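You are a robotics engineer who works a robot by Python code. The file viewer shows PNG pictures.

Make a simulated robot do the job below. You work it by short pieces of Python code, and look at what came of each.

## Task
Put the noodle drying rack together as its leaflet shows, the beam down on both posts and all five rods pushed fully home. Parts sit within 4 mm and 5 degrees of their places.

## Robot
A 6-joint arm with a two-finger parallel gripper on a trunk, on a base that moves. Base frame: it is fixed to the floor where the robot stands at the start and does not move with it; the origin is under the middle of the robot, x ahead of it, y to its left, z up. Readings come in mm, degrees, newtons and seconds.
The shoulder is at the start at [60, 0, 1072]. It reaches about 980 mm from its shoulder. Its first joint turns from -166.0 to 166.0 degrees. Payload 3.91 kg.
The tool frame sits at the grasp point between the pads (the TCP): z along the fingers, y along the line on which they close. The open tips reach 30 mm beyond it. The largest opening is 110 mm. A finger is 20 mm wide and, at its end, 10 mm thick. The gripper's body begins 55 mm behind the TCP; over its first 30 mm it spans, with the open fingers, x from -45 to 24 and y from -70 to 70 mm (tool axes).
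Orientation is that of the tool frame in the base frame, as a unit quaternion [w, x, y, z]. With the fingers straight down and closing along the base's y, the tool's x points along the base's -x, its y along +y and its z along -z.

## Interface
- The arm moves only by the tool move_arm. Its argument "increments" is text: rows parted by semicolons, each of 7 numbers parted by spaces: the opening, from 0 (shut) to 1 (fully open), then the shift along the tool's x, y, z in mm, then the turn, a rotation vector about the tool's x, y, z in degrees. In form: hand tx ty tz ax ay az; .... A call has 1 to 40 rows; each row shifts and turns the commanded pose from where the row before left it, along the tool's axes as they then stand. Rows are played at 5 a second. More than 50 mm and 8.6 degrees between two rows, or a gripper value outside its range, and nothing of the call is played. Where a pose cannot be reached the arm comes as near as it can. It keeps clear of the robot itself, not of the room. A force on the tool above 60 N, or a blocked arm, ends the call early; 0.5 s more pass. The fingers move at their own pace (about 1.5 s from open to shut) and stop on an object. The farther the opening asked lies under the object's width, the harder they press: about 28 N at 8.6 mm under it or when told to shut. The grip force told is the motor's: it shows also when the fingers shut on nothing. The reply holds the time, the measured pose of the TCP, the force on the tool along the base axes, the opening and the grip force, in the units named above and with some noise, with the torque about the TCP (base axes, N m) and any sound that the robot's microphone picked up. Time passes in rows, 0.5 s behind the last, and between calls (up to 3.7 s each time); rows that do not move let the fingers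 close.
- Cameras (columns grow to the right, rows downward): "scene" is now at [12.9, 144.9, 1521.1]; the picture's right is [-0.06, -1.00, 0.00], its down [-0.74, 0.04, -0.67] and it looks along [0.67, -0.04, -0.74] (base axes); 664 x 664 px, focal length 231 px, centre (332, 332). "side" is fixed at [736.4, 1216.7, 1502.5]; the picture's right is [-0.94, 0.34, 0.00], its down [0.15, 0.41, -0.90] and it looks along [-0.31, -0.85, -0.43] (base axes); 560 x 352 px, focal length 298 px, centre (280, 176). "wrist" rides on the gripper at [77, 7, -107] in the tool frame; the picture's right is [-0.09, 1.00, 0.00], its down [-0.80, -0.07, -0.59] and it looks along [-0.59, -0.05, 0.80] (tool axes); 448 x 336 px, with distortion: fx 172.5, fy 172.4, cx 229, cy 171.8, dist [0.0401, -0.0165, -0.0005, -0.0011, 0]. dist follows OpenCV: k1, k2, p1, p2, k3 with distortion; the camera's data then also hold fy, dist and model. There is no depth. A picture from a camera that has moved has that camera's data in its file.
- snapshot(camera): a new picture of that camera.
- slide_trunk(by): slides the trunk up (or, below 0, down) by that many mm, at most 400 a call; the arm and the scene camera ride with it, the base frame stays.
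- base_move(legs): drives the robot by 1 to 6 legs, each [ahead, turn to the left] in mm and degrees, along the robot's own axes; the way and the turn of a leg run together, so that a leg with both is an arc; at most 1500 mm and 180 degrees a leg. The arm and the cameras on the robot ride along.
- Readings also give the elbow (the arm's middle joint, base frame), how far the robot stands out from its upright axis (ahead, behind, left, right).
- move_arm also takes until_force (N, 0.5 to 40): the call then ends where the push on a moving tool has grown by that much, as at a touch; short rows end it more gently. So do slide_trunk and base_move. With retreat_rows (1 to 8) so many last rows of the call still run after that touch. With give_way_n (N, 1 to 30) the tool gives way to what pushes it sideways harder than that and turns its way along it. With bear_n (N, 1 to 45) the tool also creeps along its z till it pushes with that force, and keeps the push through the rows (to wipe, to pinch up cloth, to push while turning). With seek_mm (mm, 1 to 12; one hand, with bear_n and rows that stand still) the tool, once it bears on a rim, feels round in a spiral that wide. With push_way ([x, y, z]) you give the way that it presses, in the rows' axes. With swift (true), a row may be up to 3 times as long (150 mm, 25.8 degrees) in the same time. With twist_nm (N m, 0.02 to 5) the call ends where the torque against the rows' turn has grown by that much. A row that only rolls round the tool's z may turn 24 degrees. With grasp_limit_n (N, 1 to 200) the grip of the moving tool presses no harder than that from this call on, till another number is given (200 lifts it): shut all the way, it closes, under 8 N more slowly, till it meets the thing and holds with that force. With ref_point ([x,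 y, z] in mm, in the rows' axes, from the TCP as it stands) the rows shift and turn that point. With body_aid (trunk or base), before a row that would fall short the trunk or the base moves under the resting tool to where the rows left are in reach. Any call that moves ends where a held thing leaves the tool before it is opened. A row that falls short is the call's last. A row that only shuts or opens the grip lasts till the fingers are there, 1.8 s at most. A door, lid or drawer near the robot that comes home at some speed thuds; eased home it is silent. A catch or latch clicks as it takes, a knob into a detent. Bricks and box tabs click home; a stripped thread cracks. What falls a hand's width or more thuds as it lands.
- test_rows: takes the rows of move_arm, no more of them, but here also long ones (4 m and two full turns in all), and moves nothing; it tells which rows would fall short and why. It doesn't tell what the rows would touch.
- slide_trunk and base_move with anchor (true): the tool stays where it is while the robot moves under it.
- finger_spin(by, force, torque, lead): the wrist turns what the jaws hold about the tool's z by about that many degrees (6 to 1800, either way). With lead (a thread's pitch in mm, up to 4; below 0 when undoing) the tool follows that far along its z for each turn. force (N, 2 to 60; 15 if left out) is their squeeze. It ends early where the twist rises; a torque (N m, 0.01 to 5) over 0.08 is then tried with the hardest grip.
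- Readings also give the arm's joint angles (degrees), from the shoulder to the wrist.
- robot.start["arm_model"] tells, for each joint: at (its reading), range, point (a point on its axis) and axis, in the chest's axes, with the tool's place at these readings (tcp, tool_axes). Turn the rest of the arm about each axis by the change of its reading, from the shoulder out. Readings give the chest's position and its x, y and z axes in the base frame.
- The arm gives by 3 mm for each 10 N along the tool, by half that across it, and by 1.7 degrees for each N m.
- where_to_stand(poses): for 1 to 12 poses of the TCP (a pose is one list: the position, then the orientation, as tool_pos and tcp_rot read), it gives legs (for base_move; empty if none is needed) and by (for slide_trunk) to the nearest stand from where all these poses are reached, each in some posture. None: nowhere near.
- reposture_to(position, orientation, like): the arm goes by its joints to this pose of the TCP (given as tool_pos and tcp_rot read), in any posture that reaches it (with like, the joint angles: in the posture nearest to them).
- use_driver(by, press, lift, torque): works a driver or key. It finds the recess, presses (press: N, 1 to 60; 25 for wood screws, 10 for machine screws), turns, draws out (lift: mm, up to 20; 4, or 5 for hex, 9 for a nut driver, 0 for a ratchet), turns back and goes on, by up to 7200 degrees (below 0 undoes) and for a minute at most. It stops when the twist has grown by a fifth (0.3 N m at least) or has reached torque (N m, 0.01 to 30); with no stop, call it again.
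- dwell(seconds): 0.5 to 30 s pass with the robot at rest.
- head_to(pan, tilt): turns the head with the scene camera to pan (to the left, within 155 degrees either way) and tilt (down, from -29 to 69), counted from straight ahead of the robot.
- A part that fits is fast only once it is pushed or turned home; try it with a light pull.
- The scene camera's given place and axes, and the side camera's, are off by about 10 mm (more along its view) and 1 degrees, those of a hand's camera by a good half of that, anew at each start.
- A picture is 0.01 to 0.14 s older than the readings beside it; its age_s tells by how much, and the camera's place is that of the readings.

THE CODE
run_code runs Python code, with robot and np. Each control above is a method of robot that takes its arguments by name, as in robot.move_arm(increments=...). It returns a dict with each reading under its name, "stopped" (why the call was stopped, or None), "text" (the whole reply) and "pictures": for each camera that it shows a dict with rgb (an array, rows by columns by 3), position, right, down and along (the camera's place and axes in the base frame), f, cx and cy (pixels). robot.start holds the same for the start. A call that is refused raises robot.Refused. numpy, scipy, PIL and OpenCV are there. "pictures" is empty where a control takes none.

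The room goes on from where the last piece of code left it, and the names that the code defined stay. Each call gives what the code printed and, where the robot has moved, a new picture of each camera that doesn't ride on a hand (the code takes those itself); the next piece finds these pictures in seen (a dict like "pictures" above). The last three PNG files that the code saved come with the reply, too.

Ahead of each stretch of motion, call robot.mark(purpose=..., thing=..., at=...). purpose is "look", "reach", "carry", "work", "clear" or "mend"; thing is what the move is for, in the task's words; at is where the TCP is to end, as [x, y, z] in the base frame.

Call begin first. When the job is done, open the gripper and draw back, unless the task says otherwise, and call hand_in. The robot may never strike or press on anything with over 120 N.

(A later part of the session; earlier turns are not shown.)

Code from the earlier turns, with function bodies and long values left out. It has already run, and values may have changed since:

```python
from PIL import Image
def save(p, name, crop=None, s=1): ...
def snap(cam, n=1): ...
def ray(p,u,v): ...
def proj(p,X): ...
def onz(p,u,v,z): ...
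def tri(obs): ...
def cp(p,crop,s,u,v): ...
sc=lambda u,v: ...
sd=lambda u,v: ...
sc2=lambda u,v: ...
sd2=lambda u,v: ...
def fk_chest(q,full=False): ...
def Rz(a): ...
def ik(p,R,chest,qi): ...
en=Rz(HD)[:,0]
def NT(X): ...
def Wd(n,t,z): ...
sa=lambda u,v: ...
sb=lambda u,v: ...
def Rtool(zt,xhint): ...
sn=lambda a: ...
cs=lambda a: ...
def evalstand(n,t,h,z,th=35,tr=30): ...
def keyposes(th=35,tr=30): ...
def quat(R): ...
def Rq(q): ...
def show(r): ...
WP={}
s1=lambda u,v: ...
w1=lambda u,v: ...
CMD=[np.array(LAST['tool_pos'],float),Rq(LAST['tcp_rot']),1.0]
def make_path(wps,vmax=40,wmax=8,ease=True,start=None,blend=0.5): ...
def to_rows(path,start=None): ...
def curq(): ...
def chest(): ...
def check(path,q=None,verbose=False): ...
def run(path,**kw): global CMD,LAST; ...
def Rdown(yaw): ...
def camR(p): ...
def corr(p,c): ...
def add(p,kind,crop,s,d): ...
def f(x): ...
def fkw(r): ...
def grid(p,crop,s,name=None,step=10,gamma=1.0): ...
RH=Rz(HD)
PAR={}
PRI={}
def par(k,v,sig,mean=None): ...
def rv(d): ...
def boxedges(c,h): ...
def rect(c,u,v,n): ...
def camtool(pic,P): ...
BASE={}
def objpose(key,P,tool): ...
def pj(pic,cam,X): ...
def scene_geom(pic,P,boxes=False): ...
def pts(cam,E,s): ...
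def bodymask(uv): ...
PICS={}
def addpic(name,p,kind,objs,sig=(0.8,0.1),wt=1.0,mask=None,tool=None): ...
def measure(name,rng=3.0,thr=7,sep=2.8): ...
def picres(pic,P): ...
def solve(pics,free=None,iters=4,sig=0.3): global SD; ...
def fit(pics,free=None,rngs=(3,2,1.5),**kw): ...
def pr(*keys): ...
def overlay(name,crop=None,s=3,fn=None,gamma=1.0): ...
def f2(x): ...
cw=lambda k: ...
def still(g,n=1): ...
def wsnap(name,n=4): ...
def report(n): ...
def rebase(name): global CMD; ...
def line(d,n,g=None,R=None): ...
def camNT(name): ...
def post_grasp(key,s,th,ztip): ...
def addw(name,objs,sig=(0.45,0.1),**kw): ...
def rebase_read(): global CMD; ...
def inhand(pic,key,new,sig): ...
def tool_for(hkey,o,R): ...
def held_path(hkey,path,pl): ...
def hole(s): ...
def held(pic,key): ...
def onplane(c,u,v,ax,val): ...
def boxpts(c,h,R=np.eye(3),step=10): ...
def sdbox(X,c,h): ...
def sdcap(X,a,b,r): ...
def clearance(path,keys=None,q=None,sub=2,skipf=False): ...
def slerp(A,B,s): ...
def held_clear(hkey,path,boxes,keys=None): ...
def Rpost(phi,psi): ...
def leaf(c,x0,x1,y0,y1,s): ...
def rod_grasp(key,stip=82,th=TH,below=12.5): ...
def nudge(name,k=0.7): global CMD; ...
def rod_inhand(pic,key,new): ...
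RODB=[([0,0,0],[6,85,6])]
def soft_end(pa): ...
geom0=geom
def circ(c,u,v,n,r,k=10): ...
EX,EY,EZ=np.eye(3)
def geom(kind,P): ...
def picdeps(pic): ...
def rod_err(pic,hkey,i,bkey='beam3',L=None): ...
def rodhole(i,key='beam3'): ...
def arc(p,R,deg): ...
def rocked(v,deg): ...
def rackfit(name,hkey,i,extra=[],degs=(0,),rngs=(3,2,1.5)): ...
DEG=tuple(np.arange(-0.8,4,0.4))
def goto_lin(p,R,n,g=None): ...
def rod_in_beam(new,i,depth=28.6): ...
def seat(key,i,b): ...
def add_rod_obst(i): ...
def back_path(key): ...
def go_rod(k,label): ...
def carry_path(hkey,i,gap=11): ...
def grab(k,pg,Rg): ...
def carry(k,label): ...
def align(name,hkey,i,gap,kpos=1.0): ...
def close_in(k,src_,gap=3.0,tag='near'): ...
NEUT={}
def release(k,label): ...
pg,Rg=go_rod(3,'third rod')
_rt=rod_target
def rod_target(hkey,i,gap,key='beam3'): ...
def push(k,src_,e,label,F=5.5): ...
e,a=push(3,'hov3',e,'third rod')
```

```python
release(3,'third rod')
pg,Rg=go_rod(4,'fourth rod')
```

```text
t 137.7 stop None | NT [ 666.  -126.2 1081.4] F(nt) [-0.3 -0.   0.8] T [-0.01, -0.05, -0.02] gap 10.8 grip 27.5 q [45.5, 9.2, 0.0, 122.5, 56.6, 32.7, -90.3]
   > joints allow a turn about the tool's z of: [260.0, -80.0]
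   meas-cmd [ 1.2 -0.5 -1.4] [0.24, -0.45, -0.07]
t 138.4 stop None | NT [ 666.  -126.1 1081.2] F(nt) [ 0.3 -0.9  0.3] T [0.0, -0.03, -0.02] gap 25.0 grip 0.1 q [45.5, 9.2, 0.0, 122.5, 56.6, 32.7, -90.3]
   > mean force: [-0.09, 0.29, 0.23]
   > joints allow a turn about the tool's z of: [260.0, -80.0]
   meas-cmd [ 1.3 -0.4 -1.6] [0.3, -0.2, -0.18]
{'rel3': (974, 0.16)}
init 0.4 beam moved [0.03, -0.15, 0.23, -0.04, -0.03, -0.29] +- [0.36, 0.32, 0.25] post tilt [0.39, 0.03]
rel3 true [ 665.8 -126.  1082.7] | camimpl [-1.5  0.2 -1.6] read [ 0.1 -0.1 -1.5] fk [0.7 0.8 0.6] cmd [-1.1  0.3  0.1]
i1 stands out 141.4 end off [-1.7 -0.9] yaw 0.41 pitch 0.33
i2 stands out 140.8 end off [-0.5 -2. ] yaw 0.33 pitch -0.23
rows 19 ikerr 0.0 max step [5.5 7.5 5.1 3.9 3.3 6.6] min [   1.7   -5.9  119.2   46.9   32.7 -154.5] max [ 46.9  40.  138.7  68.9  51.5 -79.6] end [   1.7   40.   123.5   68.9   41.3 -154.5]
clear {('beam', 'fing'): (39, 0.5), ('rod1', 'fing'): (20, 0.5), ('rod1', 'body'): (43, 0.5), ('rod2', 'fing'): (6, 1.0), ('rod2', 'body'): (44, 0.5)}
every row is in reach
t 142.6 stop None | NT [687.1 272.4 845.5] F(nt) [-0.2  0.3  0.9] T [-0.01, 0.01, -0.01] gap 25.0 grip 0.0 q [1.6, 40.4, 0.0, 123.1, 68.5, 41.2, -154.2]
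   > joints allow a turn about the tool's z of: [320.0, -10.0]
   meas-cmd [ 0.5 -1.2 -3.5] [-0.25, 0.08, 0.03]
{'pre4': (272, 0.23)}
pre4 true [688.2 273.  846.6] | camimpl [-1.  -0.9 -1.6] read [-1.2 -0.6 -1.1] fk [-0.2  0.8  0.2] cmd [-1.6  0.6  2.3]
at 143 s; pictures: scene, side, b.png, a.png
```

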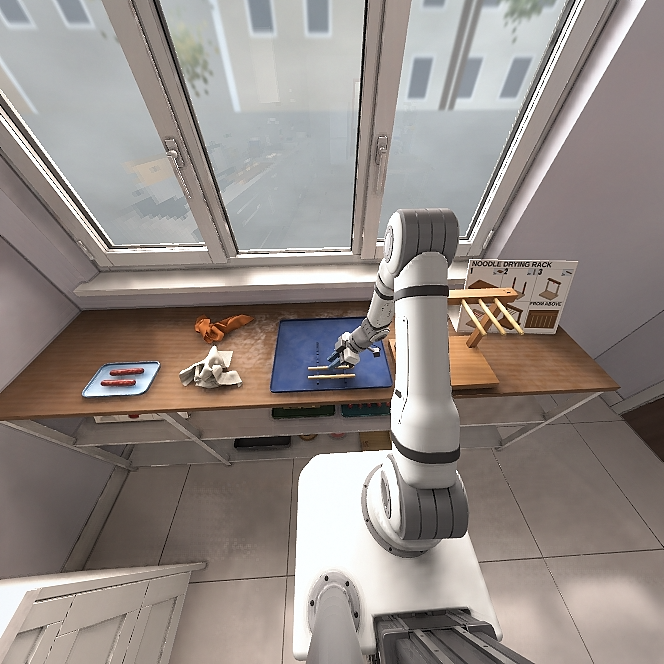

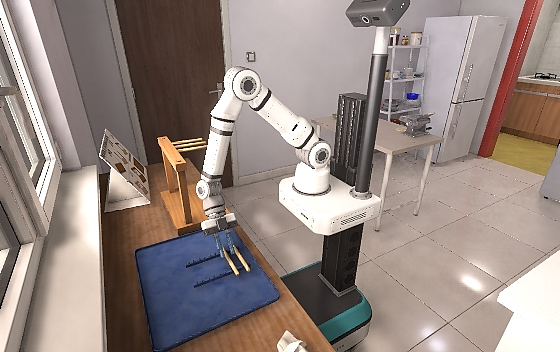

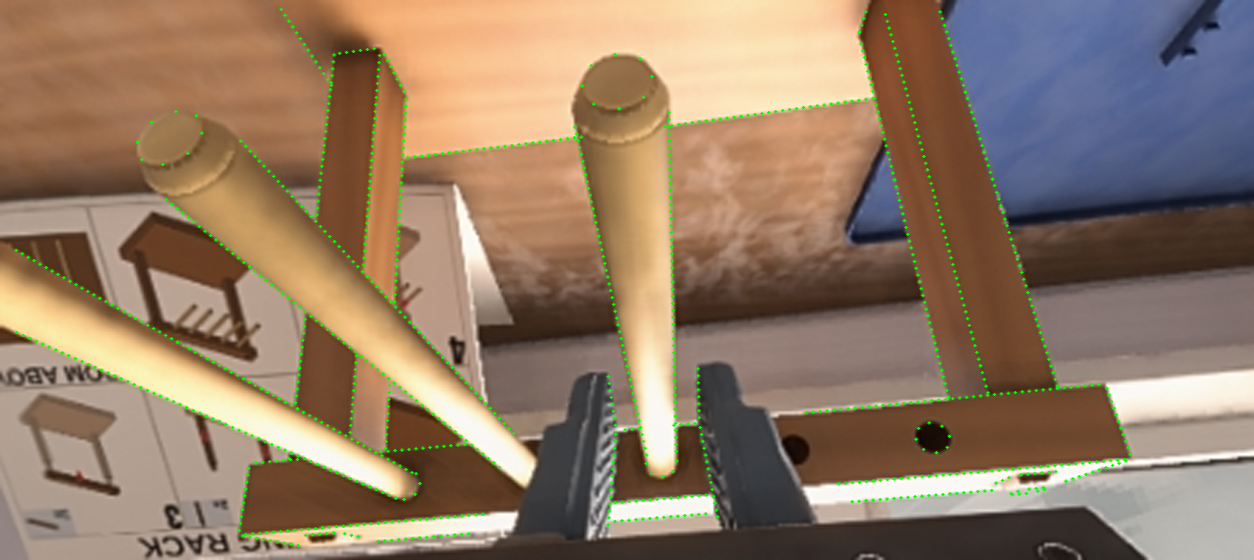

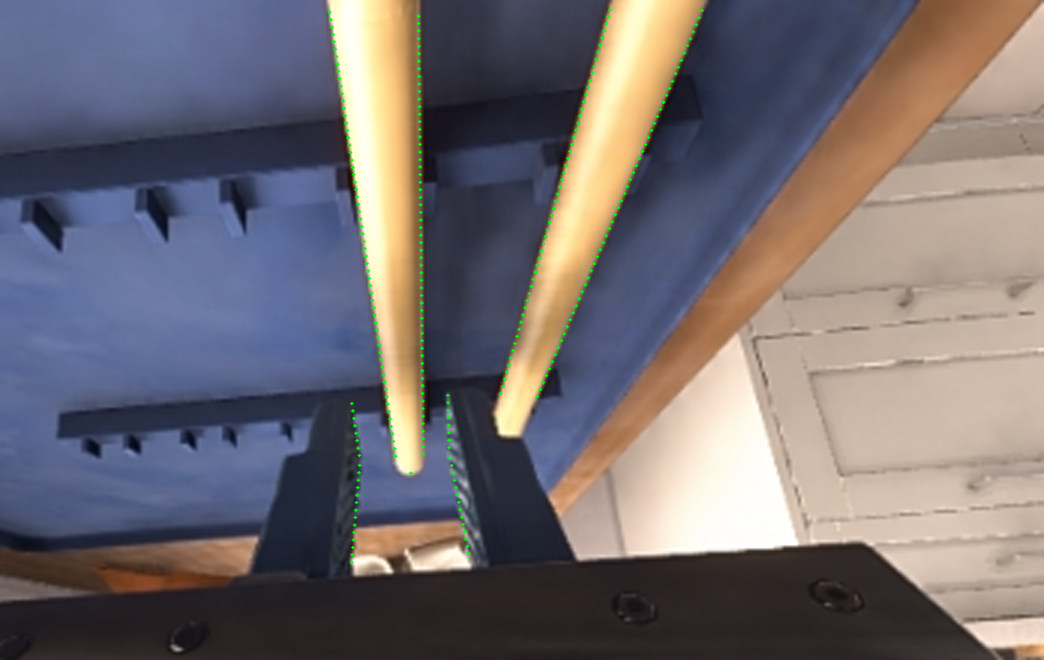

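```python
grab(4,pg,Rg);e,a=carry(4,'fourth rod')
```

```text
t 144.1 stop None | NT [686.3 274.6 821.7] F(nt) [-0.4 -0.1  0.7] T [-0.02, -0.01, 0.0] gap 10.6 grip 27.6 q [1.4, 43.8, 0.0, 122.6, 71.8, 40.2, -158.4]
   > joints allow a turn about the tool's z of: [330.0, -10.0]
   meas-cmd [-0.3  1.   0.7] [-0.25, 0.08, 0.03]
{'got4': (227, 0.23)}
got4 true [686.6 274.9 822. ] | camimpl [-1.1 -1.1 -1.9] read [-0.3 -0.3 -0.3] fk [-0.2  0.4  0.5] cmd [-0.  -1.3 -1. ]
h4 [ 3.3  0.  20.5] [-0.7892, 0.0, 0.6141]
rows 18 ikerr 0.0 max step [5.8 7.8 5.6 2.4 4.  5.5] min [   1.4   -3.7  122.6   56.8   30.6 -158.4] max [ 47.5  43.8 143.2  71.8  43.2 -91.7] end [ 44.    0.7 132.8  58.1  30.6 -91.7]
clear {('rod2', 'fing'): (28, 18.0), ('rod2', 'body'): (44, 18.0)}
held {'postL': (57, 13), 'beam': (9, 18), 'rod2': (41, 18)}
every row is in reach
t 148.2 stop None | NT [ 623.6  -72.9 1084.1] F(nt) [-0.   0.5 -0.8] T [0.01, -0.03, -0.07] gap 10.6 grip 28.5 q [44.3, 0.5, 0.0, 132.8, 57.9, 31.0, -91.7]
   > joints allow a turn about the tool's z of: [260.0, -80.0]
   meas-cmd [-2.3  0.5  0.1] [0.13, -0.01, 0.01]
{'hov4': (816, 0.14)}
init 0.4 beam moved [0.13, -1.52, 0.21, 0.04, -0.05, 0.41] +- [0.42, 0.36, 0.27] post tilt [0.53, 0.24]
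tip-hole [-12.54, 2.6, 0.62] yaw -0.30 pitch -0.38
hov4 true [ 623.8  -73.4 1084.3] | camimpl [-1.3 -1.  -1.1] read [-0.2  0.6 -0.2] fk [0.2 0.5 0.5] cmd [ 2.1  0.1 -0.3]
h4       [3.29, 0.04, 20.5, 0.03, 0.05, 0.0] +- [0.26, 0.13, 0.44, 0.24, 0.29, 0.14]
at 148 s; pictures: scene, side, a.png
```

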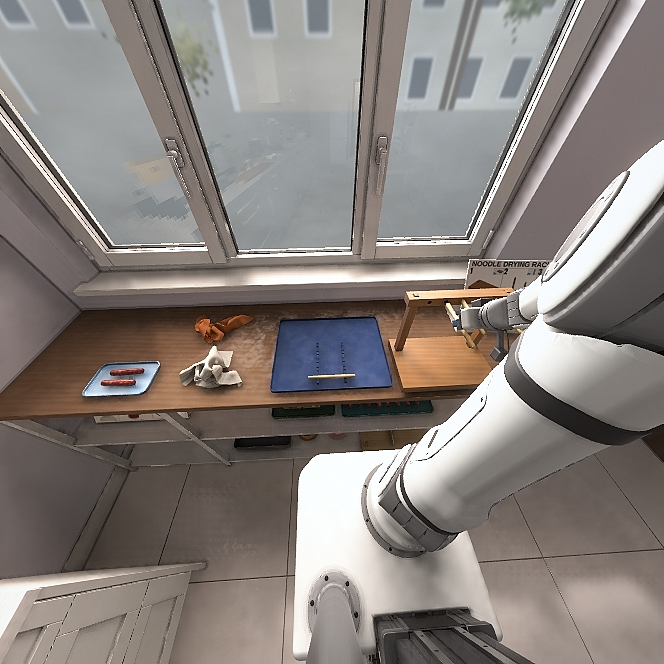

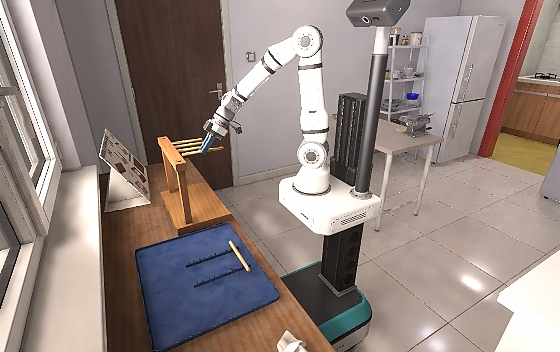

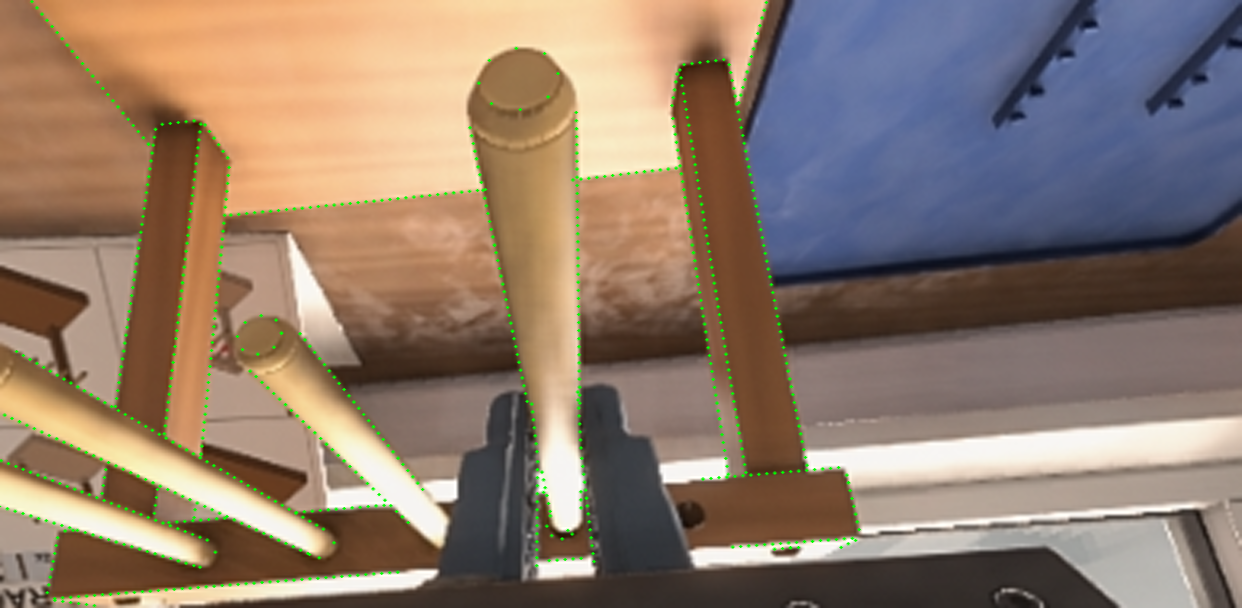

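```python
FILLED=[3]
_g=geom
def geom(kind,P):
    if kind=='beamh':
        E,B=geom0('beam',P);sp,dz,rh=P['d_beamh'];W=P['d_beam'][0]
        for k in range(-2+FILLED[0],3): E=E+circ(np.array([-W/2,k*sp,-dz]),EY,EZ,-EX,rh,8)
        return E,B
    return _g(kind,P)
e,a=rackfit('hov4','h4',3,extra=[('rodc','i%d'%j) for j in range(3)],degs=(0,))
A=np.vstack([overlay('hov4',(205,150,340,195),9),grid(WP['hov4'],(205,150,340,195),9,gamma=.8),grid(WP['hov3'],(205,150,340,195),9,gamma=.8)]);Image.fromarray(A).save('a.png')
c=camNT('hov4');h4,Rb=rodhole(4,'b_hov4');print(proj(c,h4)[0],proj(c,rodhole(3,'b_hov4')[0])[0])
```

```text
{'hov4': (814, 0.13)}
init 0 beam moved [1.12, 0.34, 0.03, -0.17, -0.32, -0.71] +- [0.45, 0.44, 0.27] post tilt [0.4, 0.13]
tip-hole [-14.68, -0.05, 1.22] yaw 0.83 pitch -0.64
[275.7 170.9] [237.2 173.9]
at 148 s; pictures: a.png
```

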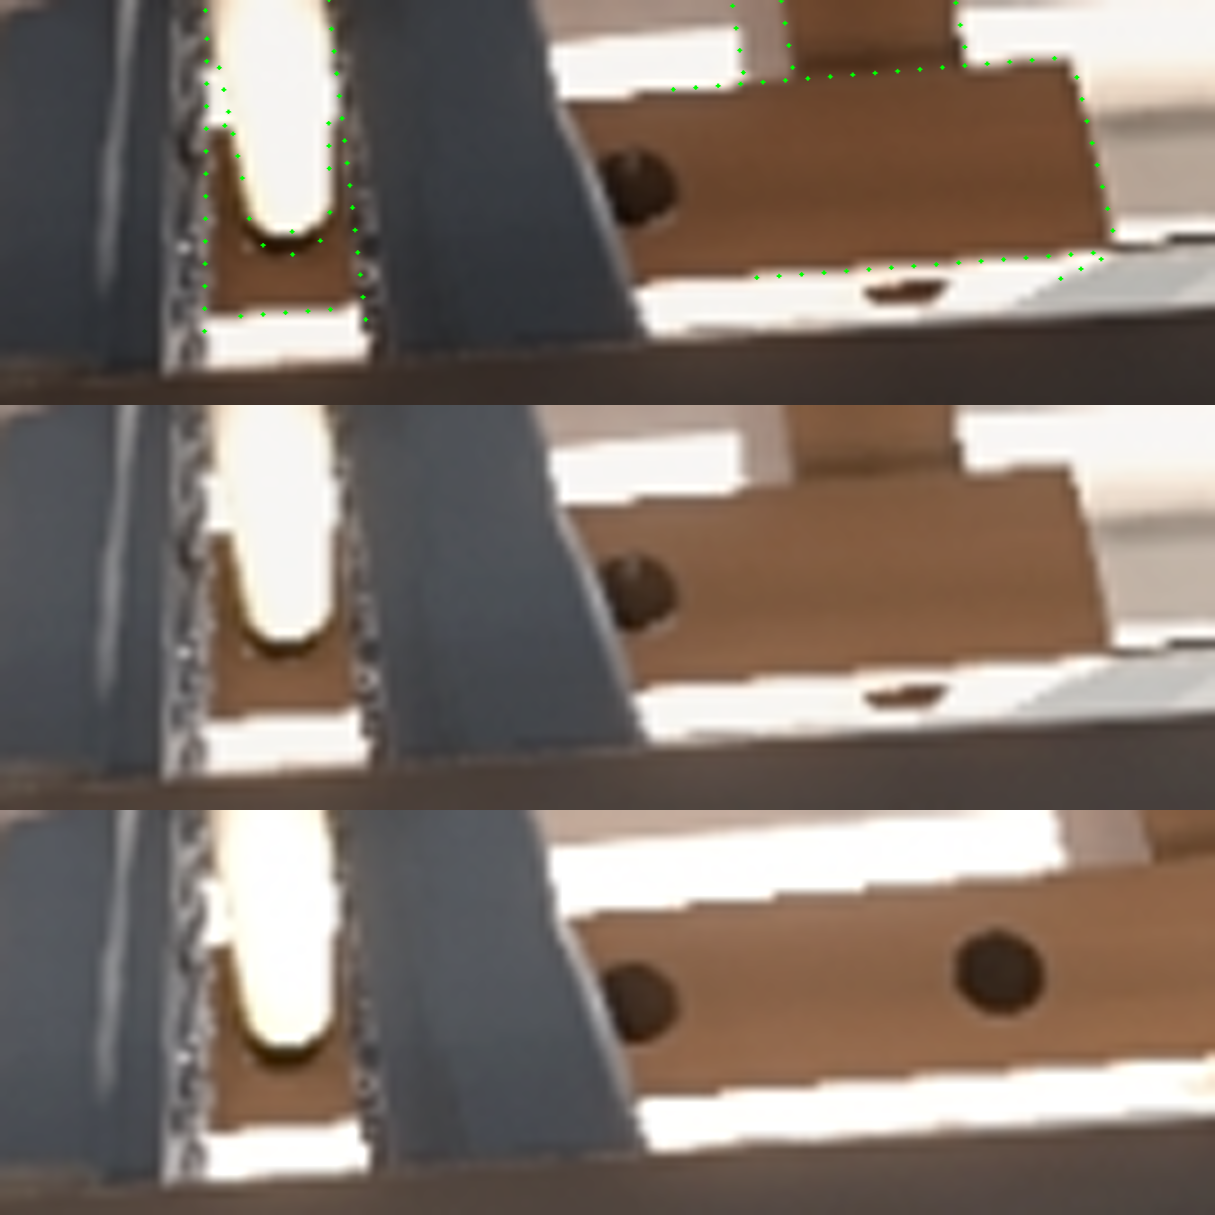

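```python
def rackfit(name,hkey,i,extra=[],degs=(0,),rngs=(3,2,1.5)):
    b='b_'+name;ks={'pL_'+name:'pL3','pR_'+name:'pR3'}
    for k,r_ in ks.items(): BASE[k]=BASE[r_]
    objs=[('board','board'),('beamh',b),('post','pL_'+name),('post','pR_'+name)]+([('rodc',hkey)] if hkey else [])+extra
    def init(d):
        par(b,rocked(PAR['beam3'],d),np.array([3 if len(degs)>3 else .8,.5,.5,.1,.4,.2]));PRI[b][0][5]-=0.15
        for k,r_ in ks.items(): par(k,rocked(PAR[r_],d),np.array([.6,.6,.5,.6,1.,1]))
    init(0);addw(name,objs);sc_=[]
    for d in degs:
        init(d);measure(name,2.0);pic=PICS[name];r=picres(pic,PAR);m=pic['own']==b;sc_.append(np.sum(np.exp(-r[m]**2/.7)*pic['m'][4][m]))
    d=degs[int(np.argmax(sc_))];init(d)
    fit([name],free=[name,b,*ks]+([hkey] if hkey else [])+[k for _,k in extra],rngs=rngs)
    print('init',d,'beam moved',np.round(PAR[b]-PAR['beam3'],2).tolist(),'+-',np.round(SD[b][:3],2).tolist(),'post tilt',np.round([PAR[k][4] for k in ks],2).tolist())
    if hkey: return rod_err(name,hkey,i,b)
rackfit('hov4','h4',3,extra=[('rodc','i%d'%j) for j in range(3)],degs=(0,))
e,a=push(4,'hov4',np.array([-13.4,0.7,0.8]),'fourth rod')
Image.fromarray(np.vstack([grid(WP[k],(40,10,340,195),3.5) for k in('push3','push4')])).save('b.png')
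```

```text
{'hov4': (811, 0.13)}
init 0 beam moved [0.67, -0.22, 0.11, -0.08, -0.17, -0.31] +- [0.37, 0.29, 0.24] post tilt [0.38, 0.13]
tip-hole [-13.94, 0.8, 0.97] yaw 0.44 pitch -0.48
t 153.9 stop stopped in row 26: the force on the tool changed by as much as was asked; the commanded pose now lies on the row's line, as far along as the tool got | NT [ 673.2  -74.6 1085.6] F(nt) [-2.8  0.4  0.4] T [0.03, 0.07, -0.03] gap 10.6 grip 28.0 q [38.6, 5.3, 0.0, 126.0, 51.1, 28.9, -80.3]
   > joints allow a turn about the tool's z of: [250.0, -90.0]
   > stopped in row 26: the force on the tool changed by as much as was asked; the commanded pose now lies on the row's line, as far along as the tool got
{'push4': (712, 0.15)}
init 1.6000000000000003 beam moved [7.29, -0.18, 0.25, -0.08, 1.27, -0.4] +- [0.37, 0.28, 0.22] post tilt [1.63, 1.33]
tip-hole [27.95, -0.15, 0.29] yaw 0.47 pitch -0.75
push4 true [ 672.5  -74.7 1086.7] | camimpl [-1.3 -0.7  0.3] read [ 0.7  0.1 -1.1] fk [0.4 1.1 0.1] cmd [ 0.7  0.1 -1.1]
at 154 s; pictures: scene, side, a.png, b.png
```

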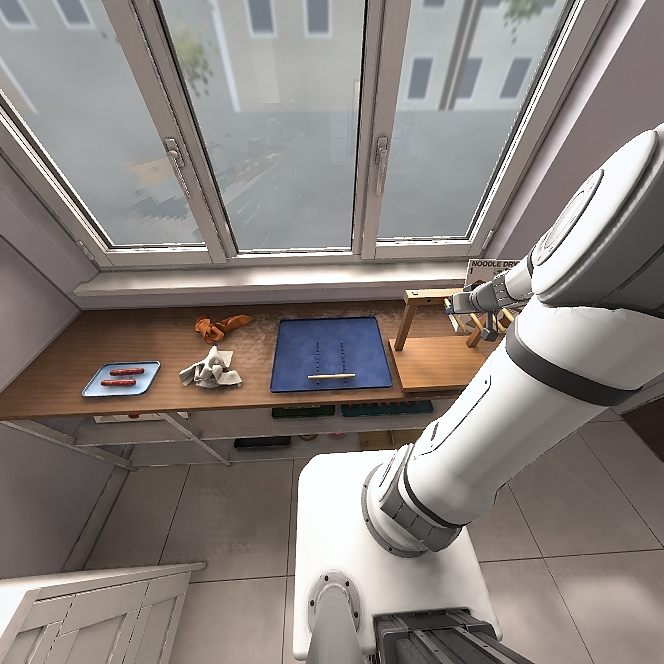

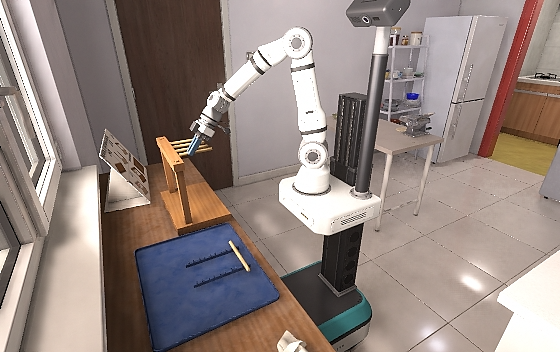

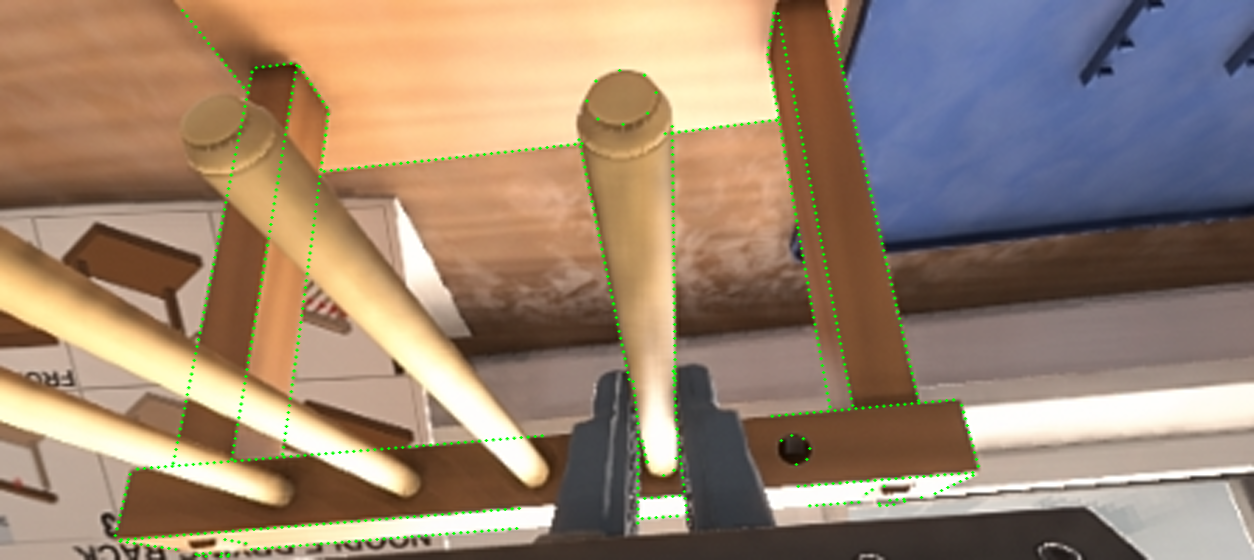

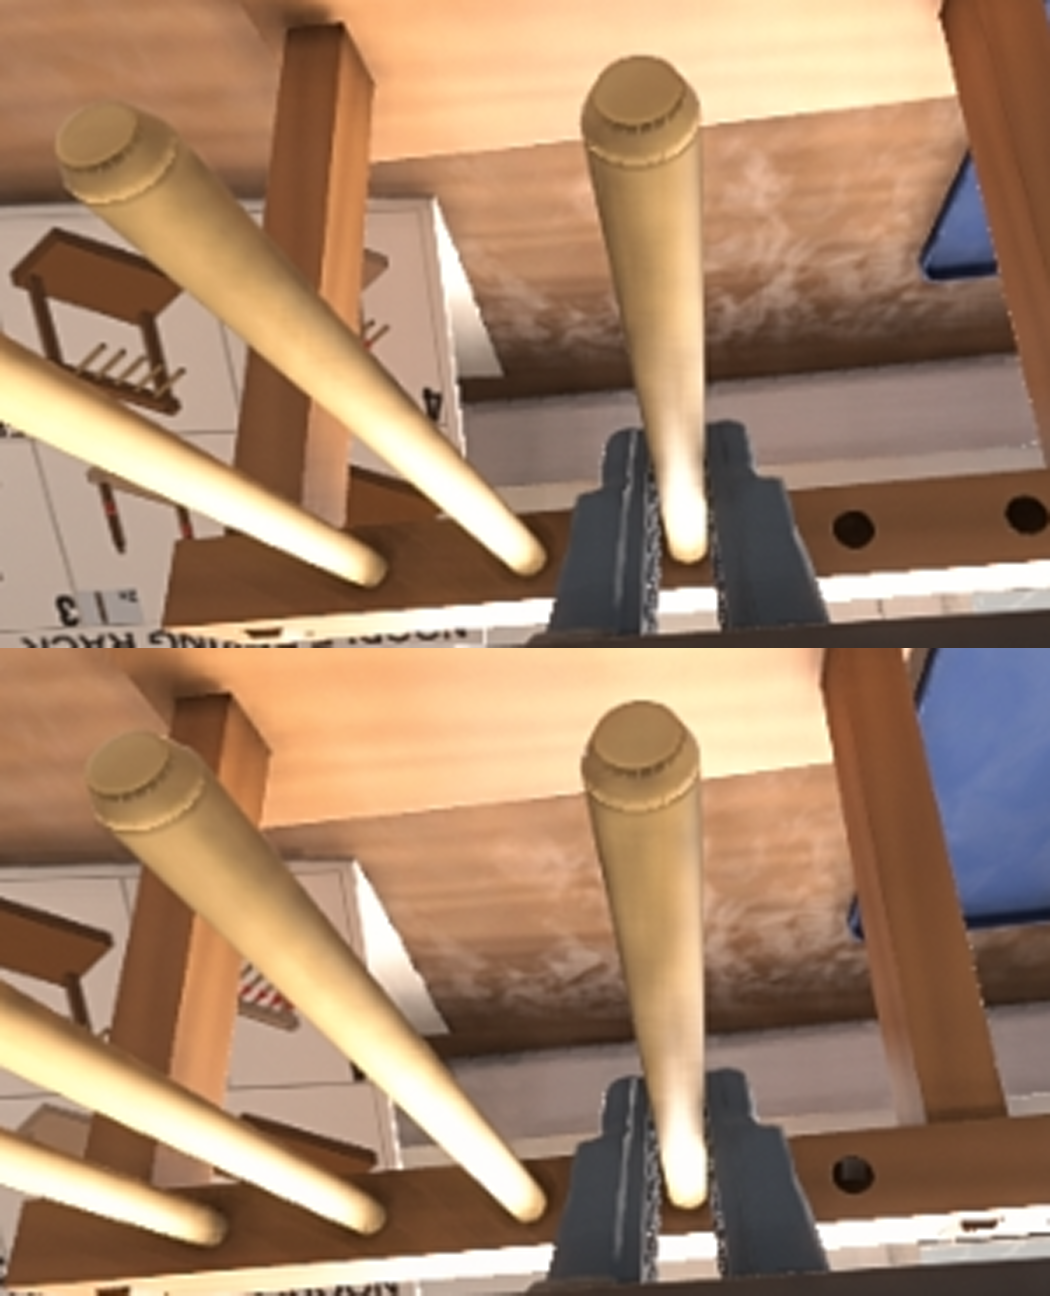

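```python
FILLED[0]=4
release(4,'fourth rod')
pg,Rg=go_rod(5,'fifth rod')
```

```text
t 154.8 stop None | NT [ 665.1  -73.3 1083.1] F(nt) [ 0.4 -0.1 -1.6] T [-0.03, 0.11, -0.04] gap 10.6 grip 27.4 q [39.5, 4.5, 0.0, 128.3, 57.6, 27.9, -87.4]
   > joints allow a turn about the tool's z of: [260.0, -80.0]
   meas-cmd [ 0.6  0.9 -1. ] [-0.39, -0.35, -0.25]
t 155.3 stop None | NT [ 665.4  -73.2 1083. ] F(nt) [ 0.4 -0.9  0.5] T [0.0, 0.01, 0.01] gap 24.9 grip 0.0 q [39.4, 4.5, 0.0, 128.3, 57.5, 27.8, -87.4]
   > mean force: [-0.16, -0.28, -0.39]
   > joints allow a turn about the tool's z of: [260.0, -80.0]
   meas-cmd [ 0.9  0.9 -1.1] [-0.39, -0.35, -0.25]
{'rel4': (990, 0.14)}
init 0 beam moved [0.23, -0.23, 0.07, -0.05, -0.08, -0.2] +- [0.39, 0.33, 0.22] post tilt [0.08, -0.04]
rel4 true [ 666.4  -73.4 1083.8] | camimpl [-0.2 -1.  -1.7] read [-1.   0.2 -0.8] fk [0.5 1.1 0.2] cmd [-1.9 -0.7  0.3]
i2 stands out 141.2 end off [ 1.  -1.4] yaw -0.34 pitch 0.70
i3 stands out 141.3 end off [-0.4 -1.4] yaw 0.27 pitch -0.12
rows 19 ikerr 0.0 max step [5.  7.8 4.8 4.9 3.7 7.7] min [   1.8   -7.4  124.9   45.3   27.8 -161.3] max [ 40.8  38.  142.   73.9  50.5 -74.2] end [   1.8   38.   130.2   73.9   39.8 -161.3]
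clear {('beam', 'fing'): (38, 0.5), ('rod2', 'fing'): (20, 0.5), ('rod3', 'fing'): (6, 1.0)}
every row is in reach
t 159.5 stop None | NT [649.1 273.9 850.6] F(nt) [-0.1 -0.4 -1. ] T [-0.02, -0.02, -0.01] gap 24.9 grip 0.0 q [1.8, 37.7, 0.0, 130.2, 73.7, 39.9, -161.2]
   > joints allow a turn about the tool's z of: [330.0, -10.0]
   meas-cmd [ 0.7 -0.3  1.7] [0.01, -0.23, 0.15]
{'pre5': (156, 0.28)}
pre5 true [648.7 274.  850. ] | camimpl [-2.3 -0.2 -1.6] read [ 0.4 -0.   0.6] fk [-0.1  0.3  0.6] cmd [-0.3  0.2 -1.1]
at 160 s; pictures: scene, side, b.png, a.png
```

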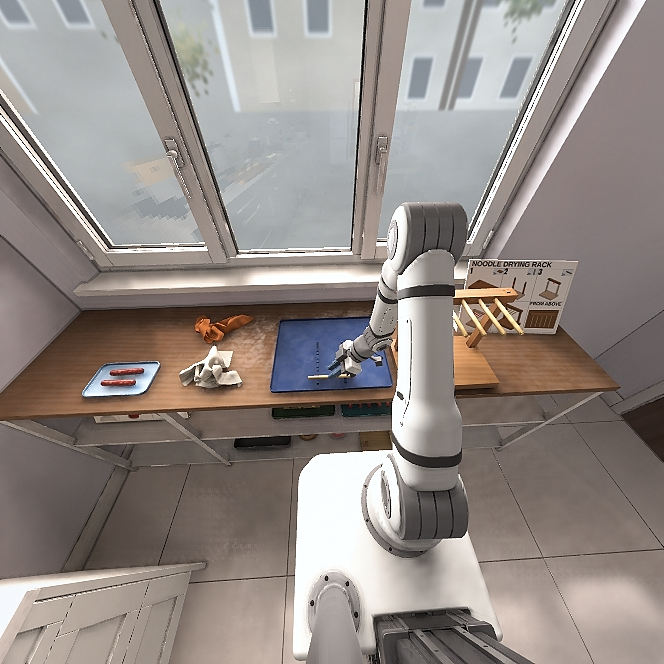

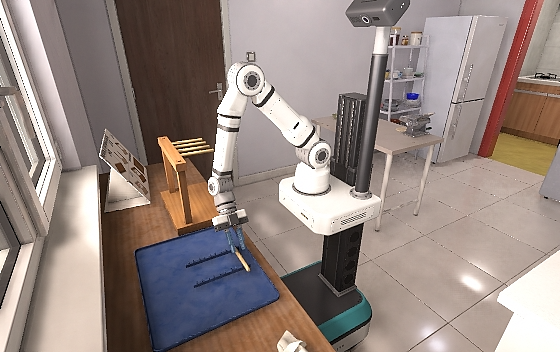

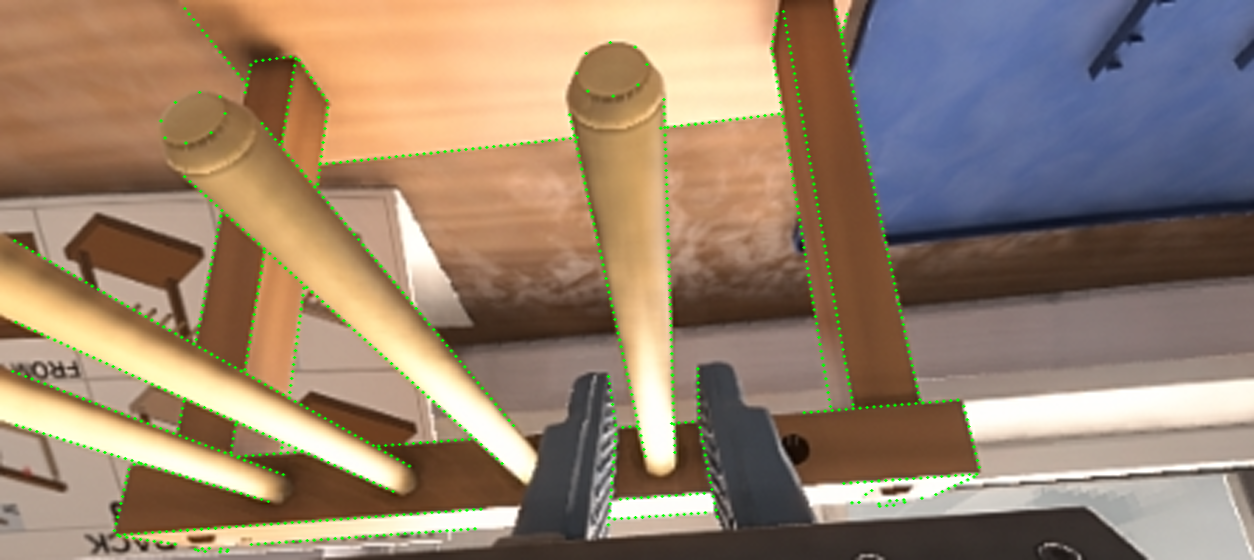

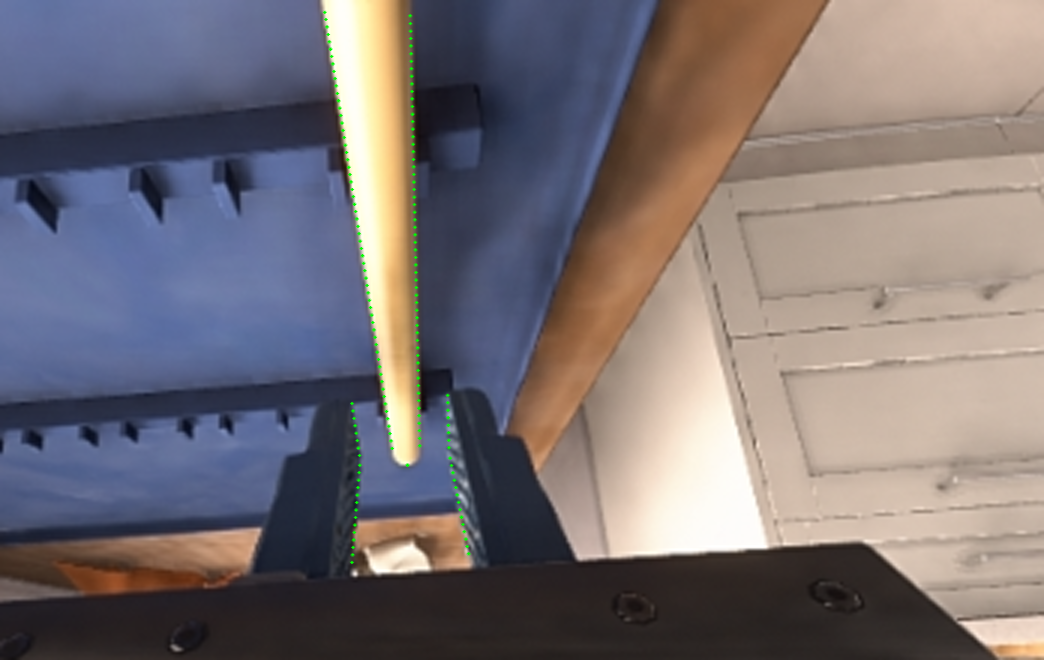

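```python
grab(5,pg,Rg)
pa,ph,Rh=carry_path('h5',4);check(pa);clearance(pa);held_clear('h5',pa,RODB);print(robot.test_rows(increments=to_rows(pa))['text'])
```

```text
t 161.4 stop None | NT [647.1 274.5 819.7] F(nt) [ 0.8 -0.4 -0.4] T [-0.03, 0.01, 0.01] gap 10.6 grip 27.9 q [1.6, 42.3, 0.0, 129.2, 78.2, 39.0, -166.8]
   > joints allow a turn about the tool's z of: [340.0, 0.0]
   meas-cmd [-1.3  0.3 -1.2] [0.01, -0.23, 0.15]
{'got5': (110, 0.23)}
got5 true [648.4 275.6 820.2] | camimpl [-1.2 -0.6 -0.5] read [-1.3 -1.1 -0.5] fk [0.6 0.2 1. ] cmd [-0.  -1.4  0.7]
h5 [ 2.5  0.  19.1] [-0.7883, 0.0, 0.6152]
rows 18 ikerr 0.0 max step [4.5 7.8 3.7 3.6 4.  7. ] min [   1.6   -8.4  129.2   58.9   25.8 -166.8] max [ 40.2  42.3 145.1  78.2  42.6 -87.7] end [ 37.   -3.7 137.9  59.5  25.8 -87.7]
clear {('rod3', 'fing'): (28, 18.0), ('rod3', 'body'): (42, 18.0)}
held {'postL': (26, 18), 'beam': (9, 18), 'rod3': (41, 18)}
every row is in reach
at 161 s; pictures: scene, side
```

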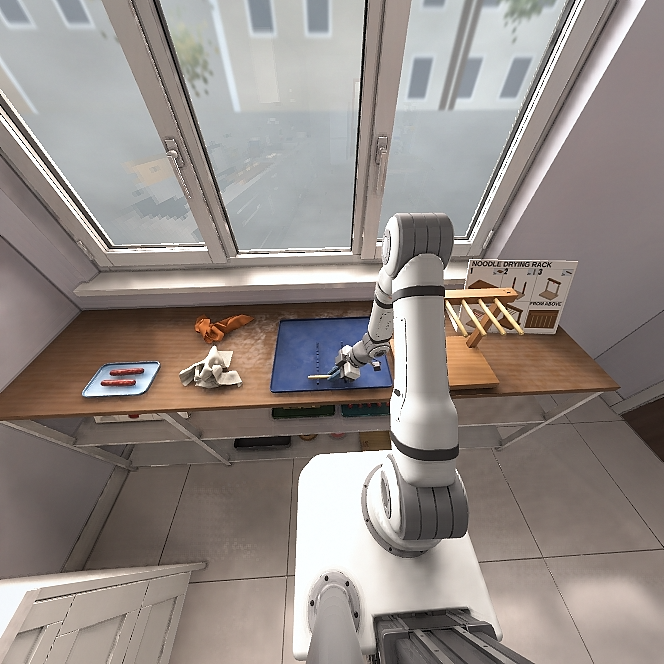

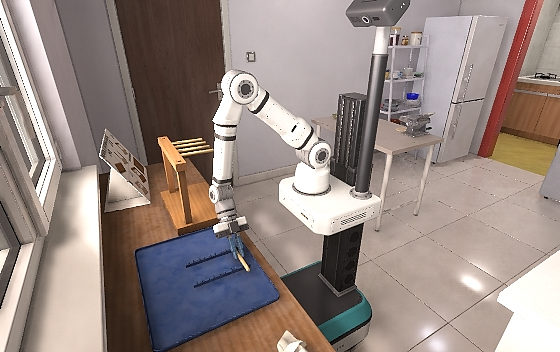

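```python
e,a=carry(5,'fifth rod')
A=np.vstack([overlay('hov5',(170,150,305,195),9),grid(WP['hov5'],(170,150,305,195),9,gamma=.8),grid(WP['hov4'],(170,150,305,195),9,gamma=.8)]);Image.fromarray(A).save('b.png')
```

```text
rows 18 ikerr 0.0 max step [4.5 7.8 3.7 3.6 4.  7. ] min [   1.6   -8.4  129.2   58.9   25.8 -166.8] max [ 40.2  42.3 145.1  78.2  42.6 -87.7] end [ 37.   -3.7 137.9  59.5  25.8 -87.7]
clear {('rod3', 'fing'): (28, 18.0), ('rod3', 'body'): (42, 18.0)}
held {'postL': (26, 18), 'beam': (9, 18), 'rod3': (41, 18)}
every row is in reach
t 165.5 stop None | NT [ 624.7  -21.8 1078.9] F(nt) [-0.4 -0.6 -0.7] T [-0.0, -0.01, 0.02] gap 10.6 grip 28.4 q [37.1, -3.5, 0.0, 138.1, 60.3, 26.0, -88.5]
   > joints allow a turn about the tool's z of: [260.0, -80.0]
   meas-cmd [-1.3 -0.5 -3.5] [0.42, 0.05, 0.23]
{'hov5': (717, 0.11)}
init 0 beam moved [0.03, -0.52, 0.09, -0.04, -0.25, -0.2] +- [0.43, 0.27, 0.23] post tilt [0.25, 0.02]
tip-hole [-12.15, 1.16, -1.38] yaw 0.20 pitch -0.34
hov5 true [ 625.3  -21.5 1079.9] | camimpl [-0.8  0.5 -1.6] read [-0.6 -0.4 -1. ] fk [0.4 0.9 0.5] cmd [0.7 0.1 2.5]
h5       [2.56, 0.01, 18.85, 0.1, -0.02, 0.01] +- [0.14, 0.12, 0.34, 0.24, 0.16, 0.14]
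at 166 s; pictures: scene, side, a.png, b.png
```

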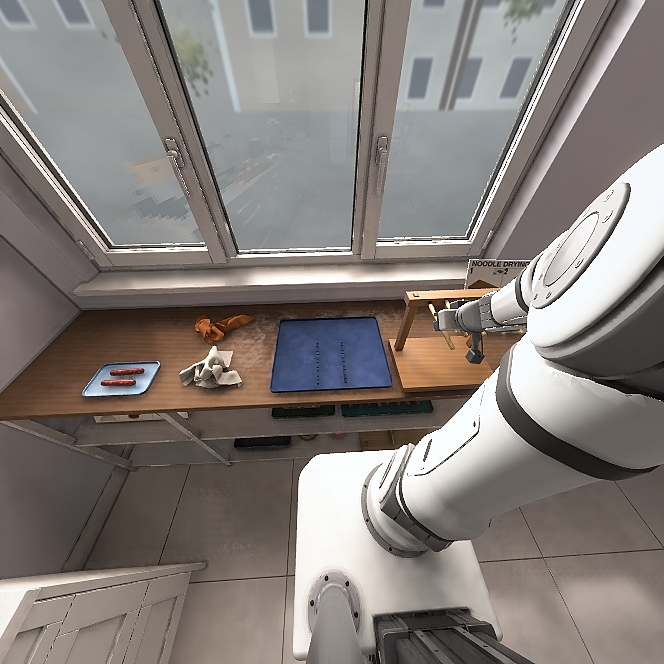

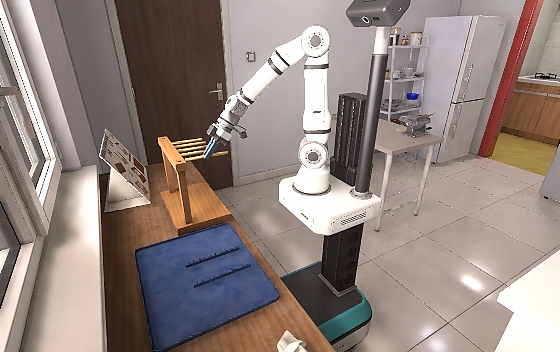

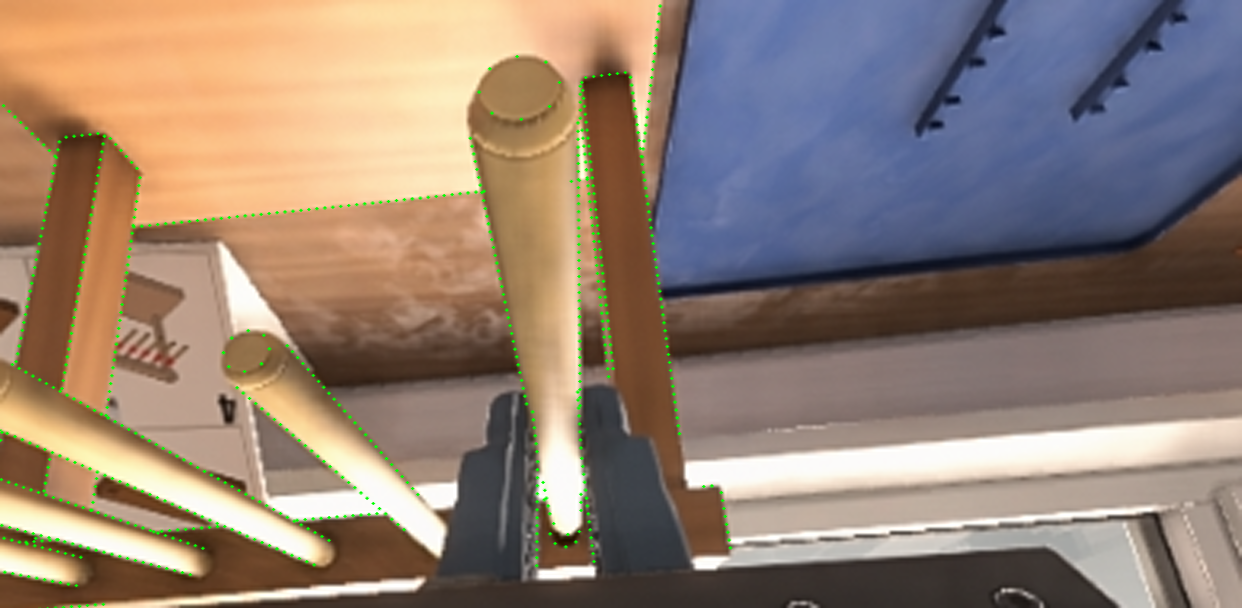

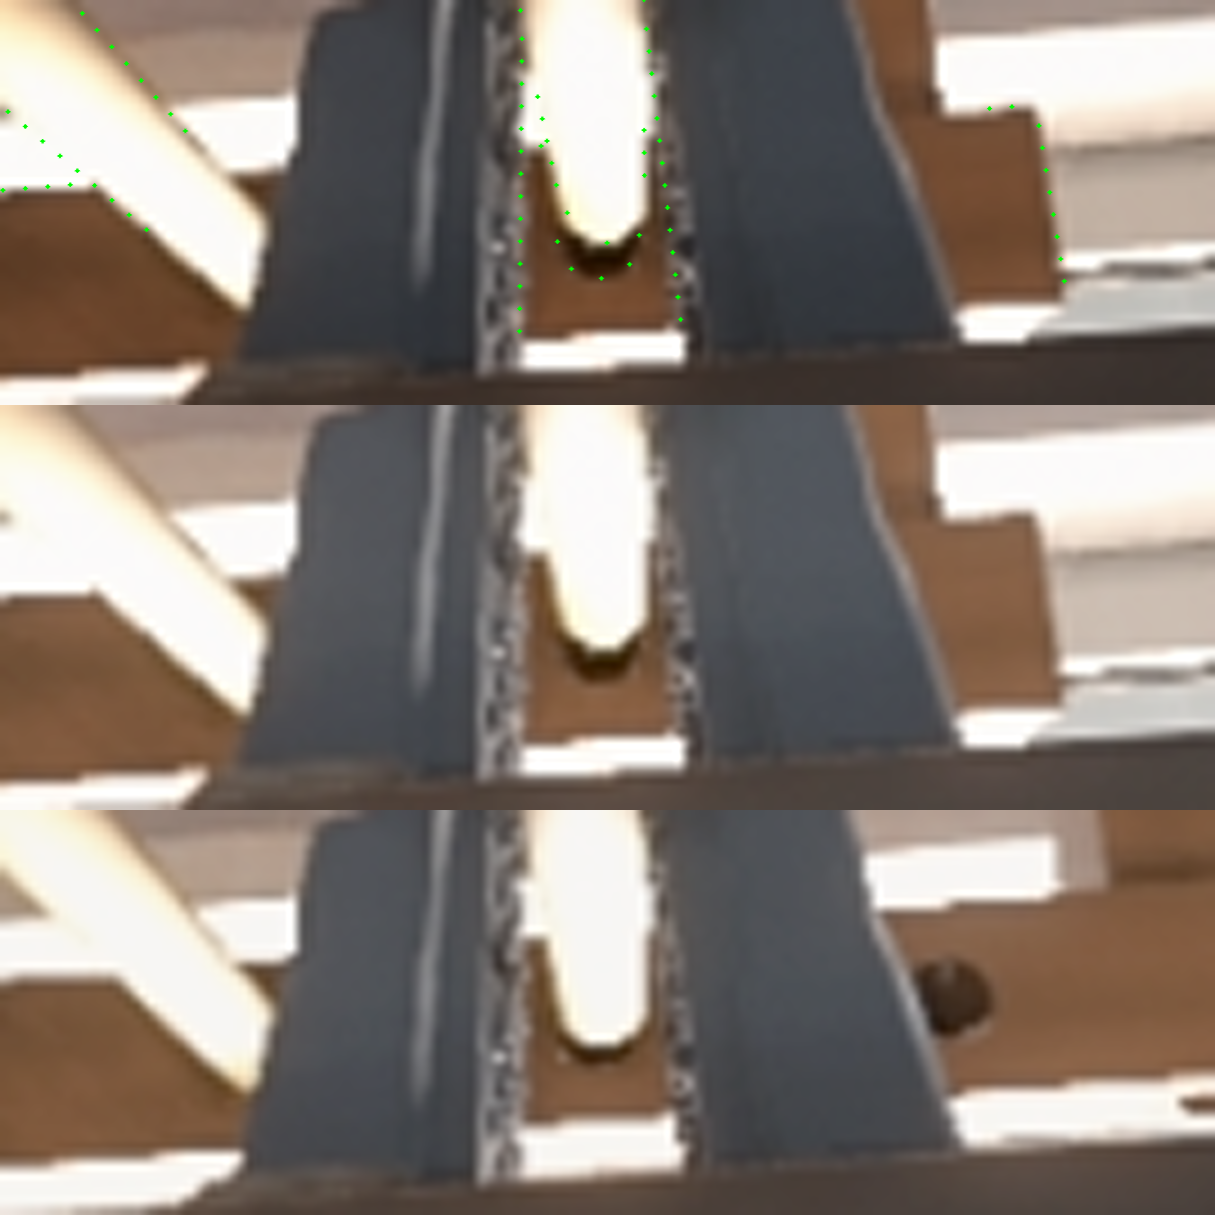

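```python
e,a=push(5,'hov5',np.array([-12.3,0.9,-1.3]),'fifth rod')
Image.fromarray(np.vstack([grid(WP[k],(40,10,340,195),3.5) for k in('push4','push5')])).save('b.png')
```

```text
t 167.8 stop stopped in row 9: the force on the tool changed by as much as was asked; the commanded pose now lies on the row's line, as far along as the tool got | NT [ 646.4  -23.4 1081.4] F(nt) [ 0.5 -0.2  1.1] T [-0.02, -0.06, 0.0] gap 10.6 grip 28.2 q [35.0, -1.3, 0.0, 135.4, 59.5, 25.0, -86.0]
   > joints allow a turn about the tool's z of: [260.0, -80.0]
   > stopped in row 9: the force on the tool changed by as much as was asked; the commanded pose now lies on the row's line, as far along as the tool got
{'push5': (539, 0.14)}
init 0.0 beam moved [0.23, -0.31, 0.2, -0.1, -0.64, -0.16] +- [0.47, 0.29, 0.24] post tilt [0.26, 0.04]
tip-hole [9.0, -0.2, 0.3] yaw 0.20 pitch -0.78
push5 true [ 646.7  -22.8 1082. ] | camimpl [-1.2  0.2 -1.2] read [-0.3 -0.6 -0.6] fk [0.6 1.2 0.1] cmd [-0.3 -0.6 -0.6]
at 168 s; pictures: scene, side, a.png, b.png
```

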